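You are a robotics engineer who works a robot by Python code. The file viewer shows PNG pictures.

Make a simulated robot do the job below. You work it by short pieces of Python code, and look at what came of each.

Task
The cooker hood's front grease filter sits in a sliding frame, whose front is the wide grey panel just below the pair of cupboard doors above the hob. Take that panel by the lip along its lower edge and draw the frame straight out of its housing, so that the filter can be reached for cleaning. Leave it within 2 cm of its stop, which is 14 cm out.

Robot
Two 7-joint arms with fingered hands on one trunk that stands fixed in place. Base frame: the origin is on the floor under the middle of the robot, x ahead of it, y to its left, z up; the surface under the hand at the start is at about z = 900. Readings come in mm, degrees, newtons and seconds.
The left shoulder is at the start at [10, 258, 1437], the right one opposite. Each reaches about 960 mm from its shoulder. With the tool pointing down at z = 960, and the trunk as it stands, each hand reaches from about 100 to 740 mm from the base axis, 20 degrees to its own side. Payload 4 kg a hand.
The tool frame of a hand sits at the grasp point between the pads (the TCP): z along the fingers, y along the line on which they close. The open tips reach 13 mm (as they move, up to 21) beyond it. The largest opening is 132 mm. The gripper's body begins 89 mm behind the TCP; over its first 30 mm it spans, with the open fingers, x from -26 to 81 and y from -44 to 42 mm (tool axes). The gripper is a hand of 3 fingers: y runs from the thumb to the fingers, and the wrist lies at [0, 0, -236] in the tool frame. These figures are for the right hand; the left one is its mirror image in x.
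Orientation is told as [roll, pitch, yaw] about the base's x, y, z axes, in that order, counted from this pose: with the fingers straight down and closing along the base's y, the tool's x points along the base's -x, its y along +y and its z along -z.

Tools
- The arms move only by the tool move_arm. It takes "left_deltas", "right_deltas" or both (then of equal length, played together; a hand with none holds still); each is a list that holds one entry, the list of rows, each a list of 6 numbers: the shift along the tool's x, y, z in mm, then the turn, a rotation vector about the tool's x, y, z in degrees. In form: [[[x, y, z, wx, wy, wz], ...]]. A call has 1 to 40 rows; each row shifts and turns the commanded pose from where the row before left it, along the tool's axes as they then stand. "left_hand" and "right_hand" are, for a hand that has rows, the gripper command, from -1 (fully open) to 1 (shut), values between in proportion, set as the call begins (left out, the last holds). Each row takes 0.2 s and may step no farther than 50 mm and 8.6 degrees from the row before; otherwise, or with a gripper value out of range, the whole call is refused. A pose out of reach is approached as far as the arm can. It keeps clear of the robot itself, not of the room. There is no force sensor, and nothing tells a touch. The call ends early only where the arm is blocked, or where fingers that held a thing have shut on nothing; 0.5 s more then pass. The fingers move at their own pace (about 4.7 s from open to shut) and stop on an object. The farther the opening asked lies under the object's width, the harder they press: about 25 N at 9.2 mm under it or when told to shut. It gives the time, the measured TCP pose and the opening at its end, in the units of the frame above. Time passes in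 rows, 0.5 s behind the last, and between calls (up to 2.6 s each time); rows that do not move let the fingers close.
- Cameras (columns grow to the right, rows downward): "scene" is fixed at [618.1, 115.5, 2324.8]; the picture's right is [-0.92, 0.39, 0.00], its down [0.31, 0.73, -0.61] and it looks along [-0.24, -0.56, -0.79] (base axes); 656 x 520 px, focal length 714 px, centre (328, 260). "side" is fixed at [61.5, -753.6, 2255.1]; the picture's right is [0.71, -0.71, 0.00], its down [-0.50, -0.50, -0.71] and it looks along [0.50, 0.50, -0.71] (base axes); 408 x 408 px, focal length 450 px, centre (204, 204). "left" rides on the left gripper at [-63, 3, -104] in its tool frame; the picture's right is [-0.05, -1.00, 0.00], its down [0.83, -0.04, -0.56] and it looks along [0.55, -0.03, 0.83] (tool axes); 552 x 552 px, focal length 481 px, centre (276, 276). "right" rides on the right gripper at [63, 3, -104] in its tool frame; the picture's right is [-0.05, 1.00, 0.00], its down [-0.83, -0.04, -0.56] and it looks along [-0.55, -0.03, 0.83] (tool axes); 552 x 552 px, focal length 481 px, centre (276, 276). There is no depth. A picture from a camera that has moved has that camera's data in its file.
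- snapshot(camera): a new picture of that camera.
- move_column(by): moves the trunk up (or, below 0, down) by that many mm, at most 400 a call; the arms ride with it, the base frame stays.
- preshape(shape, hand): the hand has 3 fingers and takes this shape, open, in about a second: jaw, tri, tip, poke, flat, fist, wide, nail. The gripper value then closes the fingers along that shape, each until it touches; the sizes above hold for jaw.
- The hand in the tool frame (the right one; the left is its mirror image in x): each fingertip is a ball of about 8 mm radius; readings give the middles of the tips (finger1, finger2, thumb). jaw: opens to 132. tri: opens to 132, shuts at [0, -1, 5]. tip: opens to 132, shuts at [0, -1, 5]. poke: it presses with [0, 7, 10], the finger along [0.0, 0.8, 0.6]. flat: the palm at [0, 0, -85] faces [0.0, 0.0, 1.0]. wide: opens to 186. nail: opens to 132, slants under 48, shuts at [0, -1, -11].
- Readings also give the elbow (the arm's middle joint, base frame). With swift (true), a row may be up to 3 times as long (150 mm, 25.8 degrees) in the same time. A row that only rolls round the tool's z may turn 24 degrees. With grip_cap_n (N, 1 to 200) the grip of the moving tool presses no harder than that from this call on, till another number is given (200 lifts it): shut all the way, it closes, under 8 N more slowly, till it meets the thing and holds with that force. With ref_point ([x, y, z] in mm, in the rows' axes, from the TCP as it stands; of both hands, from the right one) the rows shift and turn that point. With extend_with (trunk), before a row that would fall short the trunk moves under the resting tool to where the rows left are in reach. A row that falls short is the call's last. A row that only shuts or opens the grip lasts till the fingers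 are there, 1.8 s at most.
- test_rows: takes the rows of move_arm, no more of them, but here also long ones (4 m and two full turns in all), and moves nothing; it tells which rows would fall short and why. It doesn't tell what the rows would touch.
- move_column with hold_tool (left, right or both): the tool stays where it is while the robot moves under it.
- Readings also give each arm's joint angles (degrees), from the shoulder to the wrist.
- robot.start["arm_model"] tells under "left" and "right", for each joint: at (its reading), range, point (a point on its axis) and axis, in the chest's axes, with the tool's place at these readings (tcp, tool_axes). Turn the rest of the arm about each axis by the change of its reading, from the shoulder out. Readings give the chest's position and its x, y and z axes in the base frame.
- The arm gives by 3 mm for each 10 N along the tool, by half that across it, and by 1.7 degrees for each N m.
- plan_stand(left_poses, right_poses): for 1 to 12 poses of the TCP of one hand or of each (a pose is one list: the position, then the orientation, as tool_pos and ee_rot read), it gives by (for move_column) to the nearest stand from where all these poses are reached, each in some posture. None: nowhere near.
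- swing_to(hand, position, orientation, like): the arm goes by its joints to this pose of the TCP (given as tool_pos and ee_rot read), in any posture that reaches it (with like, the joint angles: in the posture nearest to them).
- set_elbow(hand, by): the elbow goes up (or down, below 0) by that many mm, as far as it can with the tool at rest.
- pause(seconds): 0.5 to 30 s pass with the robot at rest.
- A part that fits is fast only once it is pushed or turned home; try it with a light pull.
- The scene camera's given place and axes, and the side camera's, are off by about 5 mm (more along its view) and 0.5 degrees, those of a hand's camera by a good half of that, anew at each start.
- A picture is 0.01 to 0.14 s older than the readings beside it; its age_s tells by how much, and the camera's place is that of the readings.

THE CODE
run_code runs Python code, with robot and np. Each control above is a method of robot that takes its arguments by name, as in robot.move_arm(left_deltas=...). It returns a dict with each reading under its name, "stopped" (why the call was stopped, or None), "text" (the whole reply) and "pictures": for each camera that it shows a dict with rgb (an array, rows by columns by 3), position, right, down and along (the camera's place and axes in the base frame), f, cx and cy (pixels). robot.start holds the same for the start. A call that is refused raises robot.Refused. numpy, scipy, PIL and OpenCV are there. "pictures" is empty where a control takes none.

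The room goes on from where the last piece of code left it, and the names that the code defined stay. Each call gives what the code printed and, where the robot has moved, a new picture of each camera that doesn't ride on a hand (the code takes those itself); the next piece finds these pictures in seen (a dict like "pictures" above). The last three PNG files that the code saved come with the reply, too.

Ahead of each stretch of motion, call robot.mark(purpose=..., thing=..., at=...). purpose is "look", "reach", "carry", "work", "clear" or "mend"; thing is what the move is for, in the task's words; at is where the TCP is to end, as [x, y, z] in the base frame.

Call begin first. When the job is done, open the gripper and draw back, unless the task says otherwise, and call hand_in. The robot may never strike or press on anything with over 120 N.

Request:
begin()

```text
The code runs in /workdir/runs/start0.
time_s: 0.0
left_tool_pos: [340.0, -23.4, 1708.3]
left_ee_rot: [0.0, 0.0, 0.0]
left_opening: 132.1
left_shape: jaw
left_fingertips: [[-11.8, 74.6, 5.3], [11.5, 73.7, 5.1], [0.2, -74.4, 3.7]]
left_joint angles: [165.6, -2.2, -138.0, 52.2, -8.8, 115.1, -52.4]
left_elbow: [118.1, 223.0, 1761.0]
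right_tool_pos: [343.1, -449.5, 1707.0]
right_ee_rot: [-0.1, 0.1, 0.0]
right_opening: 131.8
right_shape: jaw
right_fingertips: [[12.0, 74.2, 4.7], [-12.2, 73.9, 5.2], [-0.1, -75.5, 4.2]]
right_joint angles: [165.3, -12.9, 111.8, 69.7, 20.5, 115.2, 31.4]
right_elbow: [110.6, -210.0, 1758.1]
trunk travel left (down, up): [-462.0, 0.0]
chest position: [-26.7, -1.5, 1436.7]
chest axes: [[1.0, 0.0, -0.0016], [0.0, 1.0, 0.001], [0.0016, -0.001, 1.0]]
at 0 s; pictures: scene, side
```

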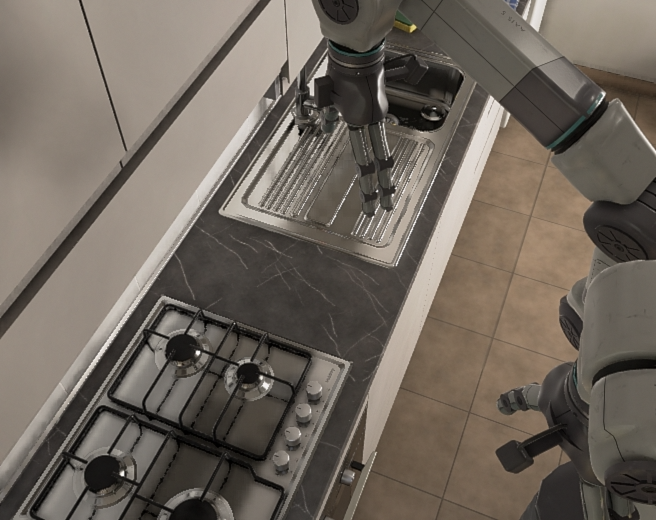

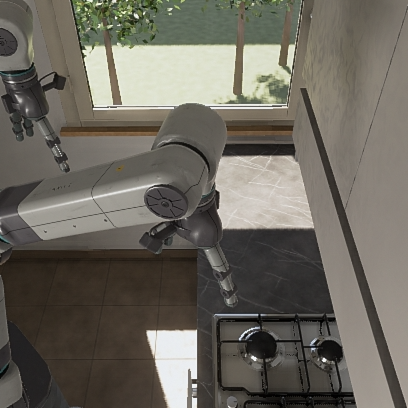

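```python
from PIL import Image
import json
print({k:v for k,v in robot.start.items() if k not in('pictures','text')})
P=dict(robot.start['pictures'])
for c in ['left','right']:
    r=robot.snapshot(camera=c); P[c]=r['pictures'][c]
for c,p in P.items():
    print(c,{k:v for k,v in p.items() if k!='rgb'})
def sv(p,name,s=2,box=None):
    im=Image.fromarray(np.asarray(p['rgb']).astype(np.uint8))
    if box: im=im.crop(box)
    im.resize((int(im.width*s),int(im.height*s)),Image.LANCZOS).save(name)
sv(P['scene'],'scene.png');sv(P['side'],'side.png',3)
Image.fromarray(np.hstack([P['left']['rgb'],P['right']['rgb']]).astype(np.uint8)).save('hands.png')
```

```text
{'stopped': None, 'time_s': 0.0, 'left_tool_pos': [340.0, -23.4, 1708.3], 'left_ee_rot': [0.0, 0.0, 0.0], 'left_opening': 132.1, 'left_shape': 'jaw', 'left_fingertips': [[-11.8, 74.6, 5.3], [11.5, 73.7, 5.1], [0.2, -74.4, 3.7]], 'left_joint angles': [165.6, -2.2, -138.0, 52.2, -8.8, 115.1, -52.4], 'left_elbow': [118.1, 223.0, 1761.0], 'right_tool_pos': [343.1, -449.5, 1707.0], 'right_ee_rot': [-0.1, 0.1, 0.0], 'right_opening': 131.8, 'right_shape': 'jaw', 'right_fingertips': [[12.0, 74.2, 4.7], [-12.2, 73.9, 5.2], [-0.1, -75.5, 4.2]], 'right_joint angles': [165.3, -12.9, 111.8, 69.7, 20.5, 115.2, 31.4], 'right_elbow': [110.6, -210.0, 1758.1], 'trunk travel left (down, up)': [-462.0, 0.0], 'chest position': [-26.7, -1.5, 1436.7], 'chest axes': [[1.0, 0.0, -0.0016], [0.0, 1.0, 0.001], [0.0016, -0.001, 1.0]], 'arm_model': {'left': {'at': [165.6, -2.19, -138.05, 52.24, -8.82, 115.13, -52.38], 'range': [[-66.0, 170.0], [-23.0, 147.0], [-147.0, 147.0], [2.0, 144.0], [-164.0, 164.0], [-115.0, 115.0], [-172.0, 172.0]], 'point': [[37.8, 186.1, 0.7], [37.8, 259.6, 0.6], [63.0, 255.8, 99.3], [144.2, 225.9, 322.9], [221.9, 172.2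, 402.1], [363.5, -19.0, 510.6], [363.7, -19.1, 455.6]], 'axis': [[0.0, -1.0, 0.001], [-0.9689, 0.0002, 0.2473], [-0.2471, 0.0372, -0.9683], [0.6548, 0.743, -0.1385], [-0.716, 0.5511, -0.4285], [0.6099, 0.7925, 0.0], [-0.0033, 0.0025, 1.0]], 'slides': [False, False, False, False, False, False, False], 'tcp': [364.3, -19.6, 274.3], 'tool_axes': [[-1.0, -0.0007, -0.0033], [-0.0007, 1.0, -0.0025], [0.0033, -0.0025, -1.0]]}, 'right': {'at': [165.31, -12.88, 111.82, 69.71, 20.47, 115.15, 31.44], 'range': [[-66.0, 170.0], [-23.0, 147.0], [-147.0, 147.0], [2.0, 144.0], [-164.0, 164.0], [-115.0, 115.0], [-172.0, 172.0]], 'point': [[37.8, -183.2, 1.1], [37.8, -256.8, 1.1], [62.8, -234.0, 97.2], [134.2, -209.3, 324.8], [193.2, -284.7, 402.5], [368.1, -445.9, 511.0], [368.3, -446.0, 456.0]], 'axis': [[0.0, -1.0, 0.001], [0.9677, -0.0003, -0.2521], [0.2457, 0.2238, 0.9432], [0.8775, 0.362, -0.3145], [0.4714, -0.7711, 0.4279], [0.8528, 0.5223, 0.0017], [0.0032, -0.0018, -1.0]], 'slides': [False, False, False, False, False, False, False], 'tcp': [368.9, -446.3, 274.7], 'tool_axes': [[-1.0, -0.0008, -0.0032], [-0.0007, 1.0, -0.0018], [0.0032, -0.0018, -1.0]]}}}
scene {'position': array([ 618.1,  115.5, 2324.8]), 'right': array([-0.9196,  0.3929,  0.    ]), 'down': array([ 0.3121,  0.7304, -0.6075]), 'along': array([-0.2387, -0.5587, -0.7943]), 'f': 714.3, 'cx': 328.0, 'cy': 260.0, 'age_s': 0.084}
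right {'position': array([ 281.8, -447.4, 1812. ]), 'right': array([ 5.020e-02,  9.988e-01, -9.000e-04]), 'down': array([ 0.8315, -0.0413,  0.554 ]), 'along': array([ 0.5533, -0.0286, -0.8325]), 'f': 481.3, 'cx': 276.0, 'cy': 276.0, 'age_s': 0.016}
left {'position': array([ 402.9,  -20.4, 1813. ]), 'right': array([ 5.290e-02, -9.986e-01,  9.000e-04]), 'down': array([-0.8312, -0.0435,  0.5543]), 'along': array([-0.5535, -0.0301, -0.8323]), 'f': 481.3, 'cx': 276.0, 'cy': 276.0, 'age_s': 0.018}
side {'position': array([  61.5, -753.6, 2255.1]), 'right': array([ 0.7059, -0.7083,  0.    ]), 'down': array([-0.5005, -0.4987, -0.7077]), 'along': array([ 0.5013,  0.4995, -0.7065]), 'f': 449.7, 'cx': 204.0, 'cy': 204.0, 'age_s': 0.107}
at 0 s; pictures: scene.png, side.png, hands.png
```

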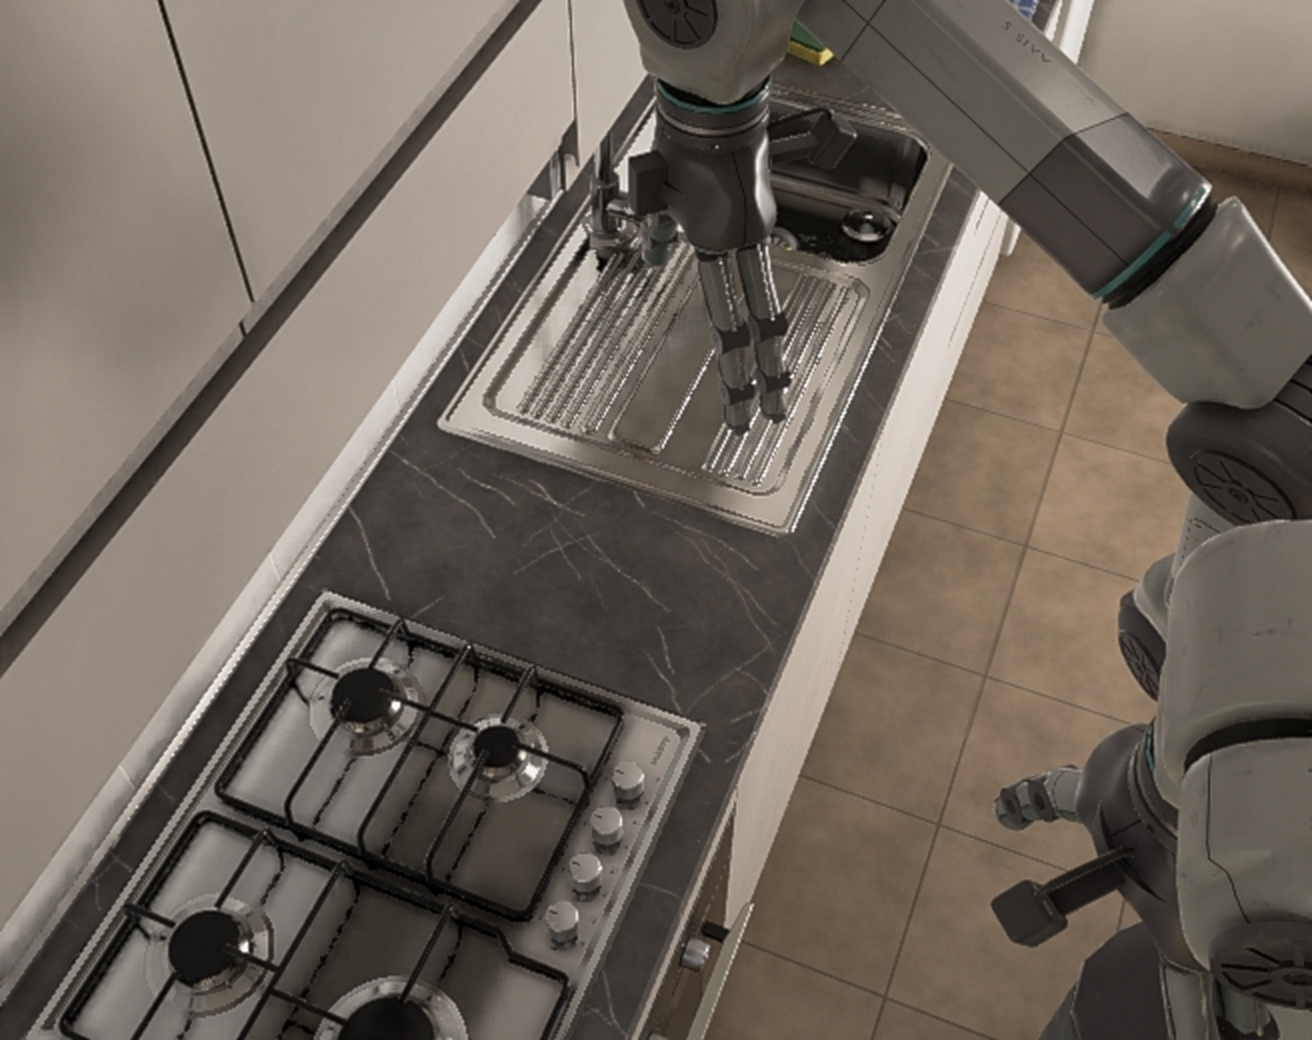

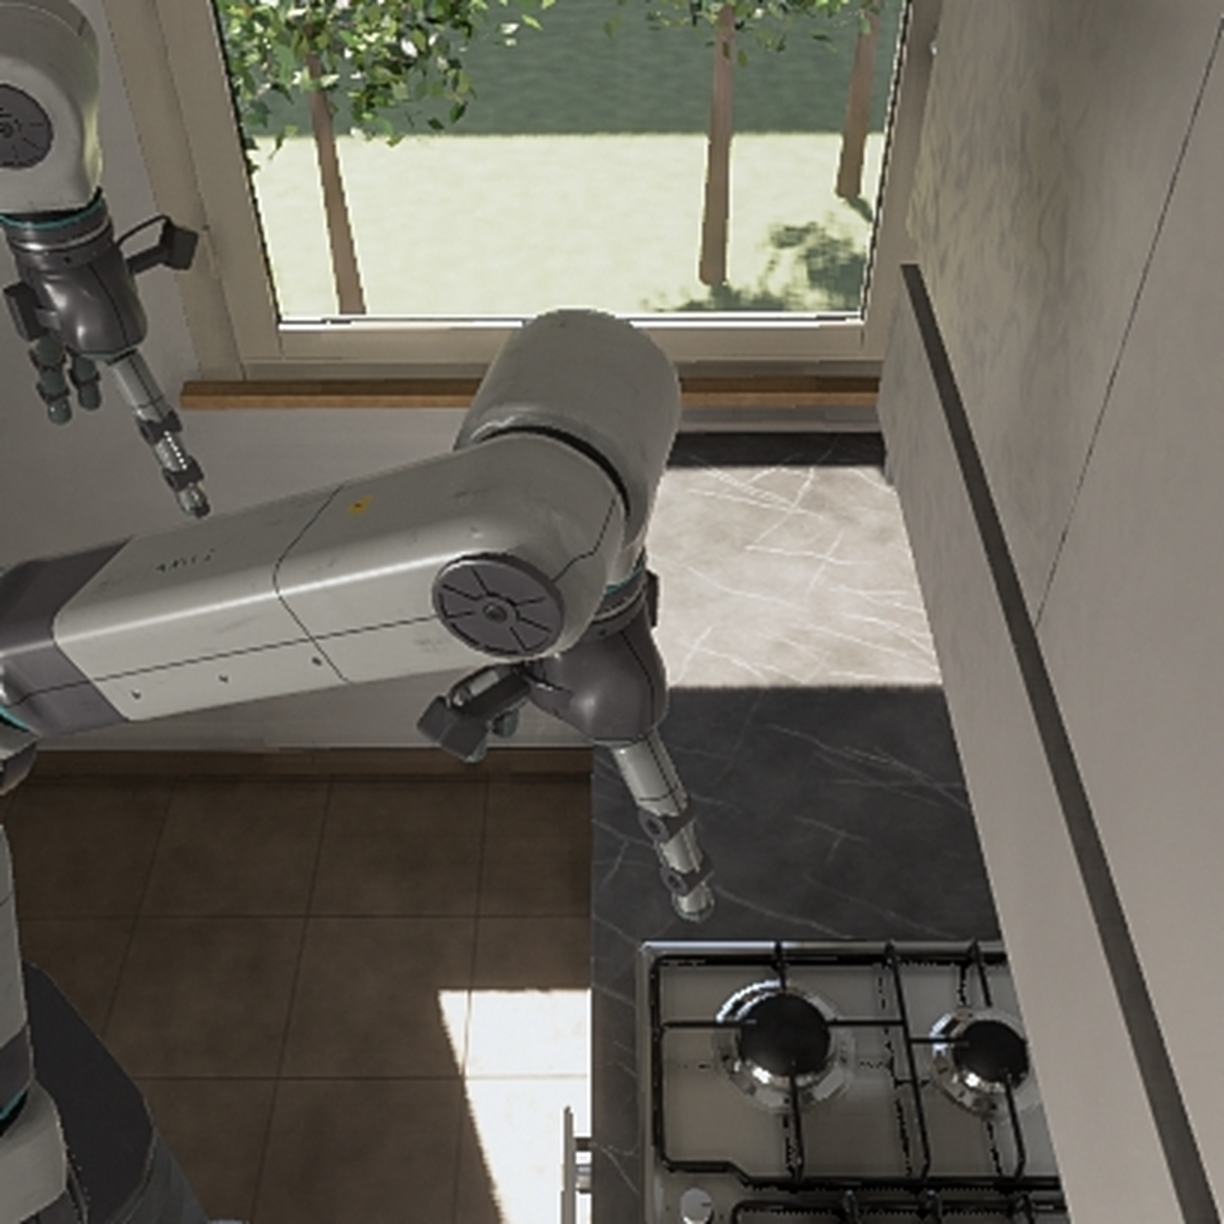

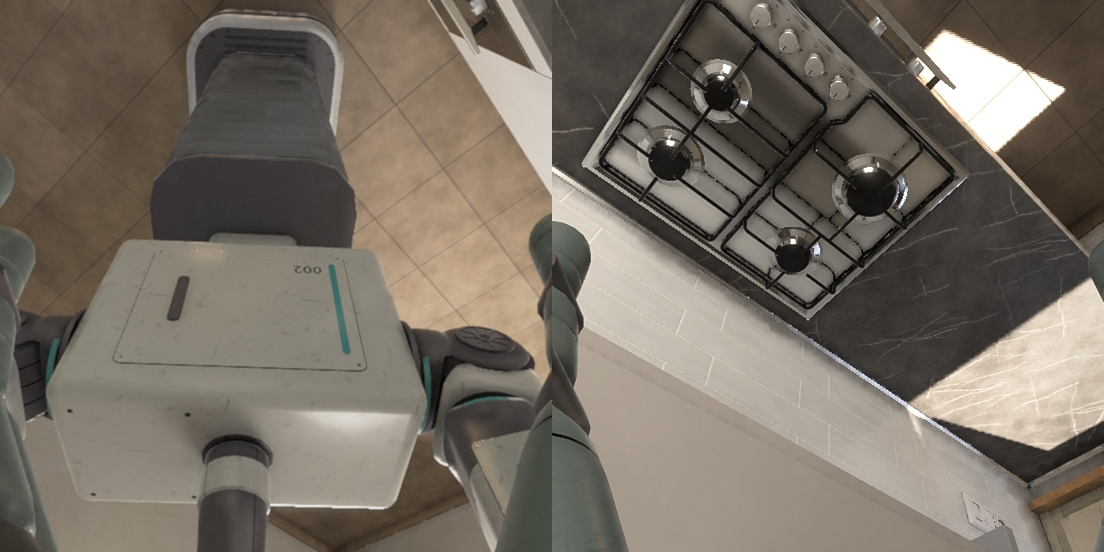

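```python
from PIL import ImageOps
def sv2(p,name,s,box):
    im=Image.fromarray(np.asarray(p['rgb']).astype(np.uint8)).crop(box)
    im=ImageOps.autocontrast(im,cutoff=0.5)
    im.resize((int(im.width*s),int(im.height*s)),Image.BICUBIC).save(name)
sv2(P['right'],'a.png',2.6,(0,270,552,552))
sv2(P['side'],'b.png',8,(270,70,350,200))
sv2(P['scene'],'c.png',7,(200,0,350,150))
```

```text
at 0 s; pictures: a.png, b.png, c.png
```

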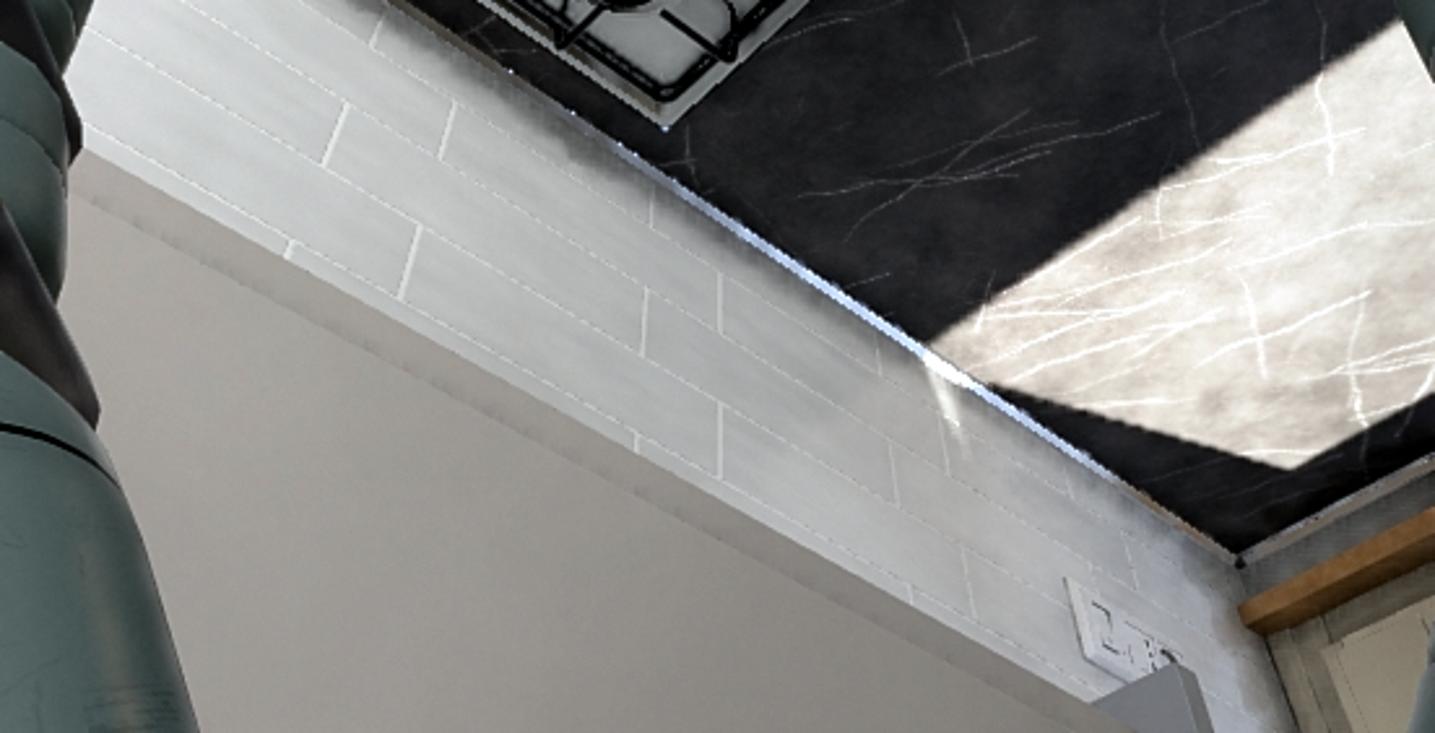

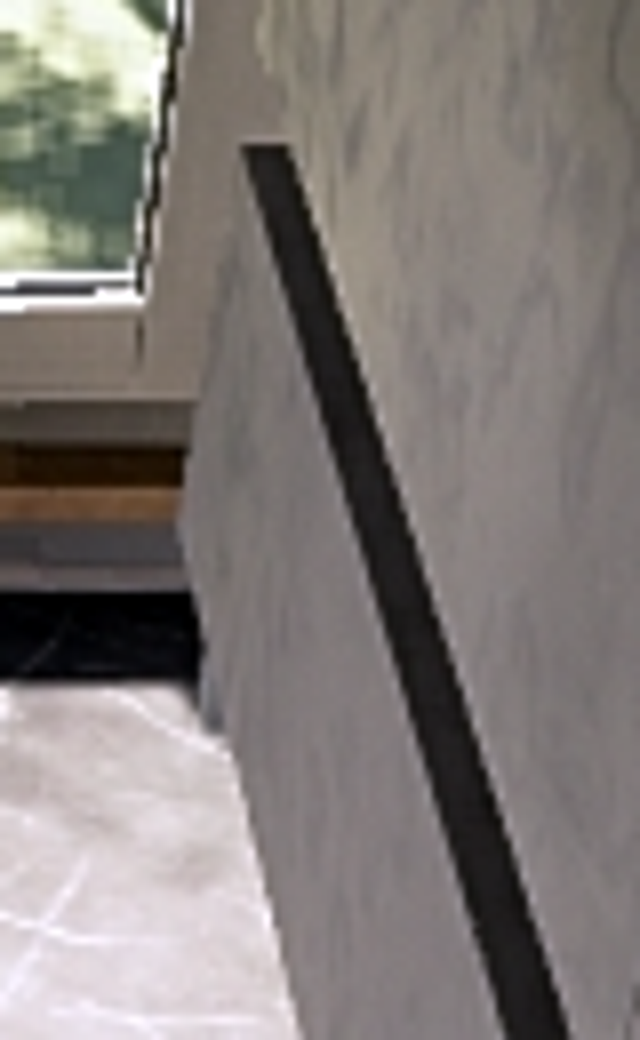

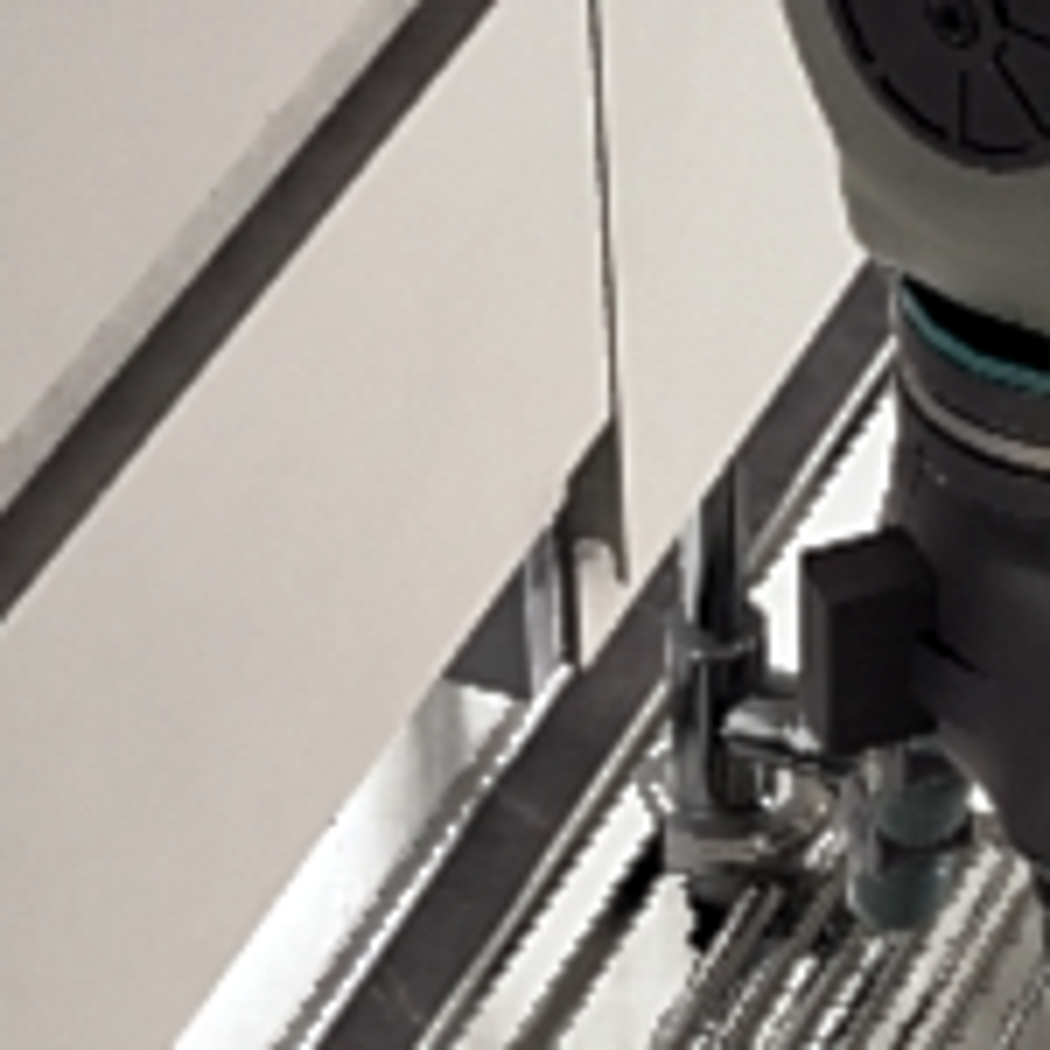

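```python
from scipy import ndimage as ndi
def ray(p,c,r):
    d=p['along']+p['right']*(c-p['cx'])/p['f']+p['down']*(r-p['cy'])/p['f']; return d/np.linalg.norm(d)
def proj(p,X):
    d=np.asarray(X,float)-p['position']; z=d@p['along']; return np.array([p['cx']+p['f']*(d@p['right'])/z,p['cy']+p['f']*(d@p['down'])/z])
def prof(p,a,b,w=15):
    g=np.asarray(p['rgb']).astype(float).mean(2)
    a=np.array(a,float);b=np.array(b,float);t=(b-a)/np.linalg.norm(b-a);nn=np.array([-t[1],t[0]])
    s=np.linspace(0,1,60);o=np.arange(-w,w+.01,0.25)
    pts=a[None,None]+s[:,None,None]*(b-a)+o[None,:,None]*nn
    return ndi.map_coordinates(g,[pts[...,1]-.5,pts[...,0]-.5],order=1,mode='nearest'),pts,o
def fit(p,a,b,sign=0,w=3):
    v,pts,o=prof(p,a,b,w)
    d=ndi.gaussian_filter1d(v,3,axis=1,order=1)
    d=np.abs(d) if sign==0 else d*sign
    k=d.argmax(1);q=pts[np.arange(len(k)),k]
    m=np.ones(len(q),bool)
    for i in range(4):
        c=q[m].mean(0);V=np.linalg.svd(q[m]-c)[2];res=(q-c)@V[1];m=np.abs(res)<max(.3,2*res[m].std())
    A=c+V[0]*((np.array(a)-c)@V[0]);B=c+V[0]*((np.array(b)-c)@V[0])
    N=np.cross(ray(p,*A),ray(p,*B));N/=np.linalg.norm(N)
    h=np.cross(N,[0,0,1]);
    return N,A.round(1),B.round(1),round(res[m].std(),2),round(np.degrees(np.arctan2(h[1],h[0]))%180,2)
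L={}
L['sc_topfront']=('scene',fit(P['scene'],(5,332),(265,7)))
L['sc_topback']=('scene',fit(P['scene'],(5,312),(255,6)))
L['sc_bot']=('scene',fit(P['scene'],(20,437),(255,107)))
L['sd_topfront']=('side',fit(P['side'],(302,94),(391,400)))
L['sd_topback']=('side',fit(P['side'],(307.5,94),(404,398)))
L['sd_bot']=('side',fit(P['side'],(300,170),(352,400)))
L['r_bot']=('right',fit(P['right'],(40,332),(415,537)))
L['r_lip']=('right',fit(P['right'],(40,349.5),(330,506),w=4))
L['sc_counter']=('scene',fit(P['scene'],(372,385),(485,105)))
L['sd_counter']=('side',fit(P['side'],(197,335),(197,400)))
L['r_counter']=('right',fit(P['right'],(400,115),(520,237),w=5))
for k,v in L.items(): print(k,v[1][1:])
th=np.radians(45);U=np.array([np.cos(th),np.sin(th),0]);Nn=np.array([np.sin(th),-np.cos(th),0]);Z=np.array([0,0,1.])
def isect(*ks):
    A=[];b=[]
    for k in ks:
        c,v=L[k];p=P[c]
        d=ray(p,*((v[1]+v[2])/2)); d2=np.array([d@Nn,d[2]]);d2/=np.linalg.norm(d2)
        m=np.array([-d2[1],d2[0]]);A.append(m);b.append(m@[p['position']@Nn,p['position'][2]])
    return np.linalg.lstsq(np.array(A),np.array(b),rcond=None)[0].round(1)
print(isect('sc_topfront','sd_topfront'),isect('sc_topback','sd_topback'))
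print(isect('sc_bot','sd_bot'),isect('sc_bot','r_bot'),isect('sd_bot','r_bot'),isect('sc_bot','r_lip'),isect('sd_bot','r_lip'))
for c,p in P.items(): print(c,p['position']@U,p['position']@Nn)
```

```text
sc_topfront (array([  5.6, 332.5]), array([265.3,   7.2]), np.float64(0.08), np.float64(44.61))
sc_topback (array([  5.2, 312.2]), array([255.1,   6.1]), np.float64(0.09), np.float64(44.57))
sc_bot (array([ 20.6, 437.4]), array([255., 107.]), np.float64(0.1), np.float64(44.63))
sd_topfront (array([301.9,  94. ]), array([392.5, 399.5]), np.float64(0.09), np.float64(45.14))
sd_topback (array([308. ,  93.9]), array([403.9, 398. ]), np.float64(0.1), np.float64(45.16))
sd_bot (array([300.6, 169.9]), array([354.4, 399.4]), np.float64(0.14), np.float64(44.94))
r_bot (array([ 40.5, 331.2]), array([414.3, 538.3]), np.float64(0.13), np.float64(45.32))
r_lip (array([ 39.4, 350.7]), array([329.8, 506.4]), np.float64(0.15), np.float64(45.41))
sc_counter (array([371.4, 384.8]), array([486.4, 105.6]), np.float64(0.13), np.float64(44.68))
sd_counter (array([197., 335.]), array([197., 400.]), np.float64(0.08), np.float64(45.47))
r_counter (array([400.7, 114.3]), array([520.2, 236.8]), np.float64(2.32), np.float64(45.8))
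[ 809.6 1690.4] [ 822.2 1694.9]
[ 813.9 1537.1] [ 825.4 1517.2] [ 818.1 1524.1] [ 803.9 1554.2] [ 810.  1548.8]
scene 518.7335346784513 355.3918682243588
right -117.09688296449221 515.6222648412304
left 270.4683438038544 299.31830047626556
side -489.3886032592095 576.362737345155
at 0 s; pictures: none, as the robot has not moved
```

```python
def onn(p,c,r,n):
    d=ray(p,c,r);t=(n-p['position']@Nn)/(d@Nn);X=p['position']+t*d;return np.array([X@U,X@Nn,X[2]]).round(1)
def onz(p,c,r,z):
    d=ray(p,c,r);t=(z-p['position'][2])/(d[2]);X=p['position']+t*d;return np.array([X@U,X@Nn,X[2]]).round(1)
def W(u,n,z): return u*U+n*Nn+z*Z
print('side corners',onz(P['side'],300.2,88.2,1690),[onn(P['side'],292.2,136,n) for n in (805,810,815)])
print('scene',onn(P['scene'],287.5,59.5,810),onn(P['scene'],281,68,810),onn(P['scene'],279.5,74,818),onn(P['scene'],126,151,822),onn(P['scene'],289.5,83,822))
print('hob',onz(P['scene'],162,296,905),onz(P['scene'],352,362,905),onz(P['side'],214,314,905),onz(P['right'],30,166,905),onz(P['right'],256,320,905),onz(P['right'],417,178,905))
print('counter',onz(P['side'],197,335,900),onz(P['scene'],371.4,384.8,900),onz(P['right'],400.7,114.3,900),onz(P['right'],477,487,900))
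sv2(P['scene'],'a.png',18,(255,45,305,105))
sv2(P['side'],'b.png',18,(280,115,320,175))
sv2(P['right'],'c.png',7,(330,470,490,552))
for a,b in [((40.5,331.2),(150,391.9)),((200,419.6),(320,486))]:
    v,pts,o=prof(P['right'],a,b,28);print(v.mean(0)[::4].round(0)[24:])
v,pts,o=prof(P['scene'],(140,269.1),(255,107),14);print(v.mean(0)[::4].round(0))
v,pts,o=prof(P['side'],(300.6,169.9),(354.4,399.4),14);print(v.mean(0)[::4].round(0))
```

```text
side corners [ 469.1  808.7 1690. ] [array([ 452.7,  805. , 1561.4]), array([ 473.3,  810. , 1546.3]), array([ 493.9,  815. , 1531.1])]
scene [-422.9  810.  1541.3] [-395.2  810.  1542.8] [-403.8  818.  1521.5] [  19.7  822.  1711.6] [-450.9  822.  1465.5]
hob [-238.8 1090.4  905. ] [-240.4  601.7  905. ] [331.5 612.  905. ] [-245.6 1095.8  905. ] [ 336.8 1090.8  905. ] [338.1 601.3 905. ]
counter [255.8 554.6 900. ] [-205.5  542.4  900. ] [219.  542.8 900. ] [1313.9 1136.9  900. ]
[188. 189. 189. 190. 173. 157. 157. 158. 158. 158. 158. 158. 158. 157.
 157. 156. 155. 154. 153. 152. 152. 156. 159. 160. 160. 160. 160. 160.
 160. 160. 160. 160. 160.]
[171. 171. 171. 172. 156. 140. 141. 141. 141. 141. 141. 141. 140. 140.
 139. 138. 137. 137. 139. 142. 143. 143. 143. 143. 142. 143. 143. 143.
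 142. 143. 142. 142. 142.]
[156. 157. 157. 157. 157. 157. 157. 158. 158. 158. 158. 158. 158. 158.
 182. 207. 207. 206. 204. 202. 200. 198. 195. 194. 190. 174. 143. 124.
 134.]
[135. 135. 136. 136. 136. 136. 136. 136. 137. 137. 137. 137. 139. 137.
 111.  98.  94.  94.  93.  92.  91.  92.  91.  81.  79.  85.  87.  87.
  87.]
at 0 s; pictures: a.png, b.png, c.png
```

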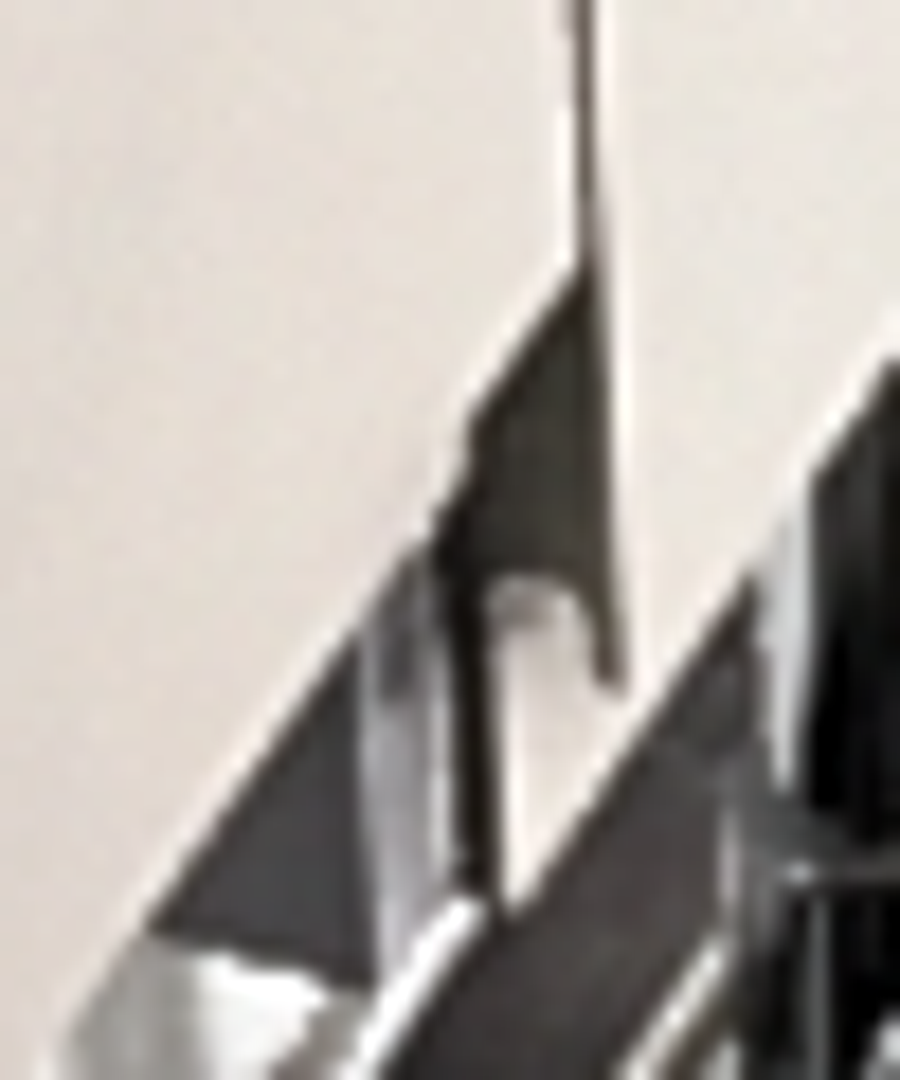

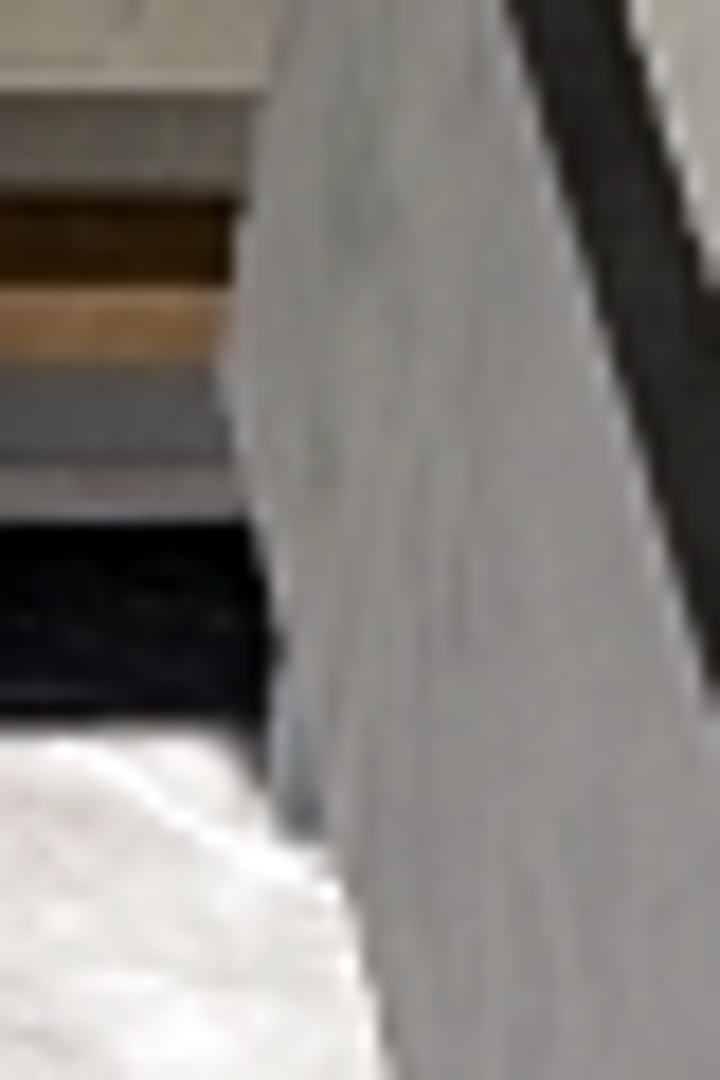

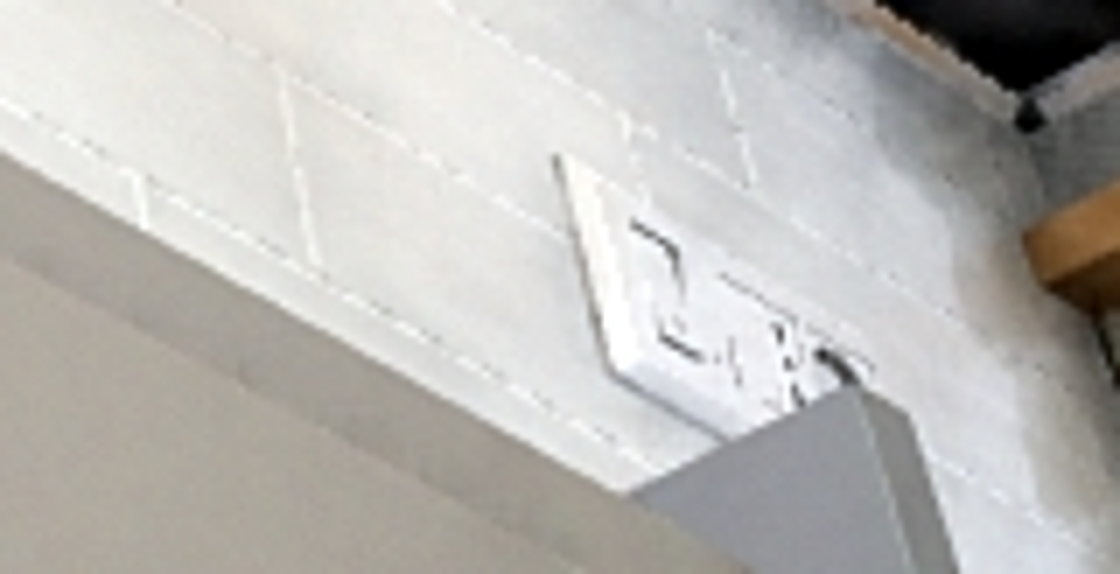

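```python
from scipy.spatial.transform import Rotation as Rot, Slerp
from scipy.interpolate import CubicSpline
R0=np.diag([-1.,1,-1])
def Rof(e): return Rot.from_euler('xyz',e,degrees=True).as_matrix()@R0
def eof(R): return Rot.from_matrix(R@R0.T).as_euler('xyz',degrees=True)
def room(X): X=np.asarray(X,float); return np.array([X@U,X@Nn,X[2]]).round(1)
def rows(p,R,poses):
    out=[]
    for q,S in poses:
        out.append([float(x) for x in np.r_[R.T@(q-p),Rot.from_matrix(R.T@S).as_rotvec(degrees=True)]]);p,R=q,S
    return out
st=robot.start
p0=np.array(st['right_tool_pos']);Rs=Rof(st['right_ee_rot'])
Rg=np.column_stack([-U,Nn,Z])
ax=np.array([np.cos(np.radians(22.5)),np.sin(np.radians(22.5)),0])
Rm=Rot.from_rotvec(-ax*np.pi/2).as_matrix()@R0
print(Rm[:,2],eof(Rg))
sl=Slerp([0,.5,1],Rot.from_matrix([Rs,Rm,Rg]))
cs=CubicSpline([0,.25,.5,.75,1],[p0,W(-105,670,1550),W(-105,735,1435),W(-55,790,1410),W(22,820,1450)])
NS=30
path=[(cs(s),sl(s).as_matrix()) for s in np.arange(1,NS+1)/NS]
sh=np.array([10,-258,1437.])
for q,S in path[::2]:
    w=q-236*S[:,2]
    print(room(q),'wrist',room(w),round(np.linalg.norm(w-sh)),'tips',room(q+S@[0,82,13]),room(q+S@[0,-84,13]))
rw=rows(p0,Rs,path)
print(robot.test_rows(right_deltas=[rw])['text'])
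print(robot.plan_stand(right_poses=[[*map(float,W(22,n,1525)),*map(float,eof(Rg))] for n in (820,680)])['text'])
```

```text
[ 3.82683432e-01 -9.23879533e-01 -2.22044605e-16] [180.   0.  45.]
[ -79.8  579.3 1686. ] wrist [ -69.8  556.5 1920.7] 616 tips [ -22.5  523.  1665. ] [-139.6  639.6 1681.3]
[ -88.7  612.6 1643.4] wrist [ -60.3  545.3 1867.8] 570 tips [ -33.8  561.8 1607.5] [-148.2  672.2 1655.1]
[ -96.9  640.8 1600.9] wrist [ -51.3  531.8 1805.2] 518 tips [ -45.3  598.2 1551.7] [-154.7  696.5 1628.6]
[-103.6  664.6 1559.9] wrist [ -42.9  518.7 1735.2] 464 tips [ -56.5  632.7 1499.5] [-158.7  713.6 1602.2]
[-108.4  685.1 1521.5] wrist [ -35.1  508.7 1660.2] 414 tips [ -66.4  665.7 1452.5] [-159.5  724.6 1576.7]
[-110.6  703.  1487.1] wrist [ -28.   503.9 1583. ] 377 tips [ -74.4  697.5 1412.6] [-156.9  730.8 1552.7]
[-109.7  719.4 1457.8] wrist [ -21.3  506.1 1506.9] 359 tips [ -79.5  728.6 1381. ] [-150.4  733.7 1531. ]
[-105.  735. 1435.] wrist [ -14.7  517.  1435. ] 365 tips [ -81.   759.  1359.2] [-139.7  734.7 1512.6]
[ -96.2  750.6 1419.5] wrist [  -7.9  537.3 1370.5] 392 tips [ -78.1  788.9 1348.1] [-124.6  735.1 1498.1]
[ -83.8  765.8 1410.9] wrist [-1.200e+00  5.666e+02  1.315e+03] 433 tips [ -71.1  817.2 1347. ] [-105.9  735.3 1487.1]
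[ -68.2  780.1 1408.4] wrist [   4.8  603.7 1269.7] 482 tips [ -60.3  843.  1354.8] [ -84.5  735.4 1478.8]
[ -50.3  793.1 1411.1] wrist [  10.1  647.2 1235.7] 533 tips [ -46.2  865.1 1370.1] [ -61.3  735.5 1472.7]
[ -30.7  804.1 1418.2] wrist [  14.5  695.1 1213.9] 584 tips [ -29.3  882.8 1391.6] [ -37.1  735.7 1468.3]
[  -9.9  812.8 1429. ] wrist [  18.   745.4 1204.5] 633 tips [ -10.   895.  1417.9] [ -12.9  736.  1465.3]
[  11.4  818.4 1442.5] wrist [  20.8  795.6 1207.8] 677 tips [  11.   901.3 1447.5] [  10.7  736.1 1463.5]
right hand would fall short: row 3, 4, 5, 6, 7, 8, 9, 10, 11, 12, 13, 14, 15, 16, 17, 18, 19, 20, 21, 22, 23, 24, 25, 26, 27, 28, 29, 30 (row 3: the arm would meet the robot's body; short by 19.0 mm and 4.0 degrees; another posture of the arm reaches the last pose; with extend_with the robot looks for a place from which the rows are in reach)
right fingertips at the last pose, as now bent (base frame): [[639.0, -623.0, 1458.0], [656.0, -606.0, 1458.0], [542.0, -509.0, 1457.0]]
by: -300.0
at 0 s; pictures: scene, side
```

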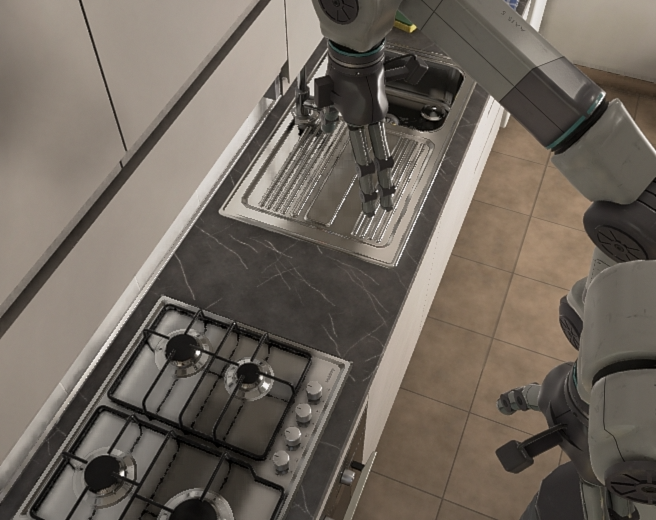

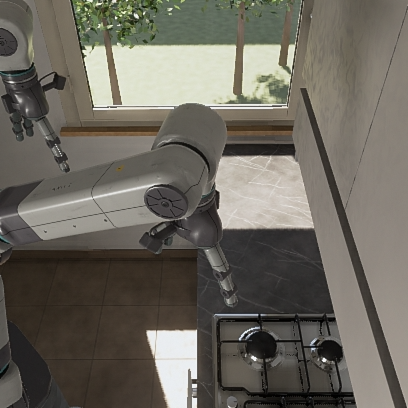

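```python
from scipy.optimize import least_squares
AM=st['arm_model']['right']
CP=np.array(st['chest position']);CA=np.array(st['chest axes']).T
rng=np.array(AM['range'])
def fk(q,cp=None):
    cp=CP if cp is None else cp
    R=np.eye(3);t=np.zeros(3);pts=[]
    for i in range(7):
        a=np.array(AM['axis'][i]);a/=np.linalg.norm(a);c=np.array(AM['point'][i])
        pts.append(cp+CA@(R@c+t))
        Ri=Rot.from_rotvec(a*np.radians(q[i]-AM['at'][i])).as_matrix()
        t=R@(c-Ri@c)+t;R=R@Ri
    return cp+CA@(R@np.array(AM['tcp'])+t),CA@R@np.array(AM['tool_axes']).T,np.array(pts)
q0=np.array(st['right_joint angles'])
print(fk(q0)[0],eof(fk(q0)[1]))
def ik(p,R,qs,w=0.01,cp=None):
    def f(q):
        a,B,_=fk(q,cp);return np.r_[a-p,4*Rot.from_matrix(R.T@B).as_rotvec(degrees=True),w*(q-qs)]
    s=least_squares(f,np.clip(qs,rng[:,0]+.5,rng[:,1]-.5),bounds=(rng[:,0],rng[:,1]),max_nfev=60)
    return s.x,np.linalg.norm(s.fun[:6])
rs=np.random.RandomState(0)
for n in (820,680):
  for i in range(10):
    q,e=ik(W(22,n,1525),Rg,rs.uniform(rng[:,0],rng[:,1]))
    if e<2: print(n,q.round(),round(e,1),'elbow',fk(q)[2][3].round())
for u in (22,-60,-150):
  for tilt in (0,20,35):
    Rt=Rot.from_rotvec(U*np.radians(tilt)).as_matrix()@Rg
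    print(u,tilt,room(Rt[:,2]),[robot.plan_stand(right_poses=[[*map(float,W(u,n,z)),*map(float,eof(Rt))]]).get('by') for n,z in ((820,1450),(820,1525),(680,1525),(680,1450))])
```

```text
[ 342.61664149 -447.78683687 1710.49359765] [-0.02215962 -0.08679265  0.08517958]
820 [ 68.  54. -76.  62.  81. 100. 128.] 0.0 elbow [ 220. -516. 1359.]
820 [  58.   48.  -46.   39. -118.  -94.  -29.] 0.0 elbow [ 229. -497. 1330.]
820 [  47.   36.   -1.   45. -155.  -83.  -21.] 0.0 elbow [ 234. -458. 1274.]
820 [  51.   43.  -23.   41. -136.  -88.  -26.] 0.0 elbow [ 229. -482. 1301.]
820 [  51.   43.  -21.   42. -138.  -88.  -25.] 0.0 elbow [ 229. -480. 1298.]
680 [  52.   68.  -61.   80. -102.  -99.  -55.] 0.0 elbow [ 141. -562. 1355.]
680 [  88.  -23.  109.   80.  -92.  110. -168.] 0.0 elbow [ 335. -153. 1416.]
680 [ 34.  -8.  46.  97. 149. -67.   7.] 0.0 elbow [ 217. -235. 1167.]
680 [ 33.  -7.  45.  96. 150. -66.   6.] 0.0 elbow [ 213. -241. 1163.]
680 [ 49. -21.  65. 100. 127. -78.  21.] 0.0 elbow [ 266. -163. 1232.]
680 [ 24.  56. -28. 101.  60.  84. 111.] 0.0 elbow [ 119. -532. 1265.]
22 0 [0. 0. 1.] [-400.0, -300.0, 0.0, 0.0]
22 20 [0.  0.3 0.9] [-100.0, -100.0, 0.0, 0.0]
22 35 [-0.   0.6  0.8] [0.0, 0.0, 0.0, 0.0]
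-60 0 [0. 0. 1.] [-300.0, -300.0, 0.0, 0.0]
-60 20 [0.  0.3 0.9] [-100.0, 0.0, 0.0, 0.0]
-60 35 [-0.   0.6  0.8] [0.0, 0.0, 0.0, 0.0]
-150 0 [0. 0. 1.] [-300.0, -300.0, 0.0, 0.0]
-150 20 [0.  0.3 0.9] [-100.0, 0.0, 0.0, 0.0]
-150 35 [-0.   0.6  0.8] [0.0, 0.0, 0.0, 0.0]
at 0 s; pictures: scene, side
```

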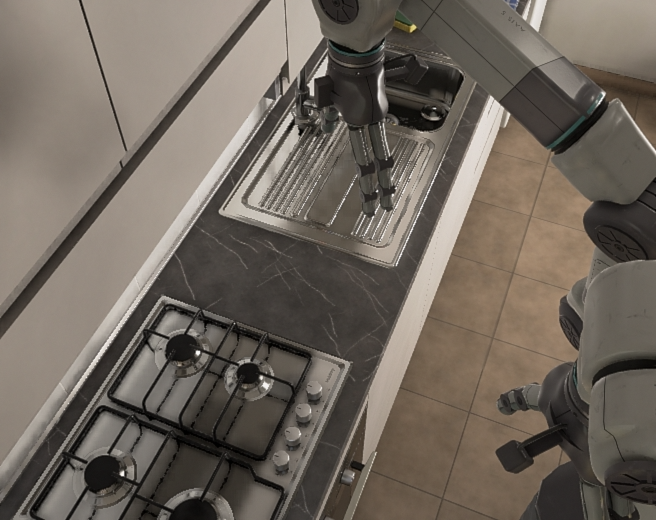

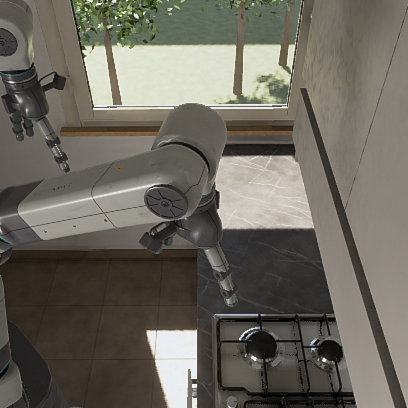

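```python
def Rtilt(t,flip=False):
    R=Rot.from_rotvec(U*np.radians(t)).as_matrix()@Rg
    return R@np.diag([-1.,-1,1]) if flip else R
print('left tool',room(st['left_tool_pos']))
for name,flip,seed in [('A',False,[40,30,0,70,25,70,159]),('B',False,[40,10,40,70,150,-70,7]),('C',True,[40,30,0,70,25,70,-21]),('D',False,[40,40,-10,70,-140,-70,-21])]:
    qt,e=ik(W(10,720,1420),Rtilt(25,flip),np.array(seed,float),w=0.02)
    print(name,qt.round(),round(e,1))
    for s in np.linspace(0,1,11):
        p,R,pts=fk(q0+(qt-q0)*s)
        d=W(10,720,1420)-p0;d/=np.linalg.norm(d)
        print('  ',room(p),'z',room(R[:,2]),'wrist',room(pts[5]),'elb',pts[3].round(),'off',round(np.linalg.norm(np.cross(p-p0,d))))
```

```text
left tool [ 223.9  257.  1708.3]
A [ 11.   4.  13. 101.  20.  47. 138.] 0.0
   [ -74.4  558.9 1710.5] z [ 0.  0. -1.] wrist [ -74.6  558.6 1946.8] elb [ 108. -211. 1761.] off 2
   [-113.9  626.5 1622.4] z [-0.2 -0.1 -1. ] wrist [ -67.2  647.2 1853.2] elb [ 187. -223. 1727.] off 66
   [-172.1  663.9 1550.3] z [-0.4 -0.2 -0.9] wrist [ -73.3  706.1 1760.8] elb [ 255. -234. 1675.] off 141
   [-236.1  678.2 1507. ] z [-0.6 -0.3 -0.7] wrist [ -86.   739.9 1678.7] elb [ 307. -243. 1606.] off 214
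   [-290.1  680.2 1496.8] z [-0.8 -0.3 -0.5] wrist [ -96.9  755.3 1610.3] elb [ 340. -252. 1526.] off 269
   [-318.9  680.9 1513.8] z [-0.9 -0.3 -0.2] wrist [ -99.2  758.4 1553.1] elb [ 352. -261. 1440.] off 293
   [-312.1  688.  1543.2] z [-0.9 -0.3  0.2] wrist [ -89.1  753.4 1500.2] elb [ 342. -268. 1354.] off 283
   [-266.4  703.5 1564.8] z [-0.8 -0.2  0.5] wrist [ -67.1  740.7 1443.5] elb [ 309. -274. 1272.] off 240
   [-187.6  722.2 1558.9] z [-0.6  0.   0.8] wrist [ -37.8  717.7 1376.2] elb [ 256. -280. 1202.] off 175
   [ -89.3  732.6 1511.7] z [-0.3  0.2  0.9] wrist [  -9.2  679.3 1295.8] elb [ 187. -286. 1146.] off 95
   [  10.  720. 1420.] z [-0.   0.4  0.9] wrist [  10.   620.1 1205.9] elb [ 104. -291. 1111.] off 0
B [ 19. -12.  44. 102. 156. -48.   4.] 0.0
   [ -74.4  558.9 1710.5] z [ 0.  0. -1.] wrist [ -74.6  558.6 1946.8] elb [ 108. -211. 1761.] off 2
   [ -46.5  671.9 1634.8] z [-0.   0.2 -1. ] wrist [ -38.9  635.7 1868.2] elb [ 184. -213. 1728.] off 62
   [ -41.3  772.2 1561.7] z [-0.1  0.3 -0.9] wrist [ -16.4  693.8 1783.2] elb [ 249. -214. 1678.] off 117
   [ -56.9  856.1 1502.6] z [-0.2  0.5 -0.8] wrist [  -4.4  733.6 1697.7] elb [ 300. -215. 1614.] off 171
   [ -83.   919.  1466.1] z [-0.4  0.7 -0.6] wrist [9.0000e-01 7.5650e+02 1.6156e+03] elb [ 334. -216. 1539.] off 222
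   [-104.6  957.  1454.1] z [-0.5  0.8 -0.4] wrist [   3.   764.5 1538.8] elb [ 349. -216. 1458.] off 260
   [-107.8  967.  1459.6] z [-0.5  0.9 -0. ] wrist [   4.7  759.4 1466.8] elb [ 344. -216. 1376.] off 271
   [ -87.2  946.9 1469.2] z [-0.4  0.9  0.3] wrist [   7.4  742.3 1398.4] elb [ 319. -215. 1297.] off 248
   [ -49.4  896.3 1469.2] z [-0.3  0.8  0.6] wrist [  10.6  713.5 1332. ] elb [ 275. -214. 1227.] off 191
   [ -10.9  818.1 1452.3] z [-0.1  0.6  0.8] wrist [  12.3  672.8 1267.4] elb [ 216. -213. 1169.] off 105
   [  10.  720. 1420.] z [-0.   0.4  0.9] wrist [  10.   620.1 1205.8] elb [ 144. -211. 1127.] off 0
C [ 11.   4.  13. 101.  20.  47. -42.] 0.0
   [ -74.4  558.9 1710.5] z [ 0.  0. -1.] wrist [ -74.6  558.6 1946.8] elb [ 108. -211. 1761.] off 2
   [-113.9  626.5 1622.4] z [-0.2 -0.1 -1. ] wrist [ -67.2  647.2 1853.2] elb [ 187. -223. 1727.] off 66
   [-172.1  663.9 1550.3] z [-0.4 -0.2 -0.9] wrist [ -73.3  706.1 1760.8] elb [ 255. -234. 1675.] off 141
   [-236.1  678.2 1507. ] z [-0.6 -0.3 -0.7] wrist [ -86.   739.9 1678.7] elb [ 307. -243. 1606.] off 214
   [-290.   680.2 1496.8] z [-0.8 -0.3 -0.5] wrist [ -96.9  755.3 1610.4] elb [ 340. -252. 1526.] off 269
   [-318.9  680.8 1513.8] z [-0.9 -0.3 -0.2] wrist [ -99.2  758.5 1553.1] elb [ 352. -261. 1440.] off 293
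   [-312.1  688.  1543.2] z [-0.9 -0.3  0.2] wrist [ -89.1  753.4 1500.2] elb [ 342. -268. 1354.] off 283
   [-266.4  703.5 1564.8] z [-0.8 -0.2  0.5] wrist [ -67.   740.7 1443.5] elb [ 309. -274. 1273.] off 240
   [-187.6  722.2 1558.9] z [-0.6  0.   0.8] wrist [ -37.8  717.8 1376.2] elb [ 256. -280. 1202.] off 175
   [ -89.3  732.6 1511.7] z [-0.3  0.2  0.9] wrist [  -9.2  679.4 1295.8] elb [ 187. -286. 1147.] off 95
   [  10.  720. 1420.] z [-0.   0.4  0.9] wrist [  10.   620.2 1205.8] elb [ 104. -291. 1111.] off 0
D [   6.   34.    4.   89. -129.  -64.  -46.] 0.0
   [ -74.4  558.9 1710.5] z [ 0.  0. -1.] wrist [ -74.6  558.6 1946.8] elb [ 108. -211. 1761.] off 2
   [-208.8  654.  1624.8] z [-0.5 -0.  -0.9] wrist [ -96.1  664.  1832.3] elb [ 190. -240. 1728.] off 164
   [-346.7  686.1 1614.7] z [-0.9 -0.2 -0.5] wrist [-141.2  722.4 1725.5] elb [ 258. -268. 1672.] off 305
   [-425.6  701.6 1674.7] z [-1.  -0.2  0.1] wrist [-194.2  741.1 1647.8] elb [ 309. -295. 1600.] off 379
   [-422.3  738.3 1749.9] z [-0.8  0.   0.6] wrist [-234.1  735.7 1607.1] elb [ 337. -321. 1517.] off 390
   [-361.5  798.6 1783.5] z [-0.5  0.3  0.8] wrist [-242.5  723.3 1593.7] elb [ 341. -346. 1430.] off 379
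   [-285.9  856.8 1758.9] z [-0.3  0.6  0.7] wrist [-211.5  715.6 1584.5] elb [ 321. -369. 1347.] off 365
   [-218.   885.7 1698. ] z [-0.3  0.7  0.6] wrist [-147.7  713.6 1552.1] elb [ 280. -390. 1274.] off 333
   [-149.8  874.  1624.8] z [-0.3  0.7  0.6] wrist [ -71.4  707.3 1476.8] elb [ 221. -411. 1216.] off 267
   [ -68.8  820.2 1537.5] z [-0.2  0.6  0.8] wrist [ -10.3  681.  1355.7] elb [ 150. -430. 1178.] off 158
   [  10.  720. 1420.] z [-0.   0.4  0.9] wrist [  10.   620.1 1205.8] elb [  73. -448. 1161.] off 0
at 0 s; pictures: none, as the robot has not moved
```

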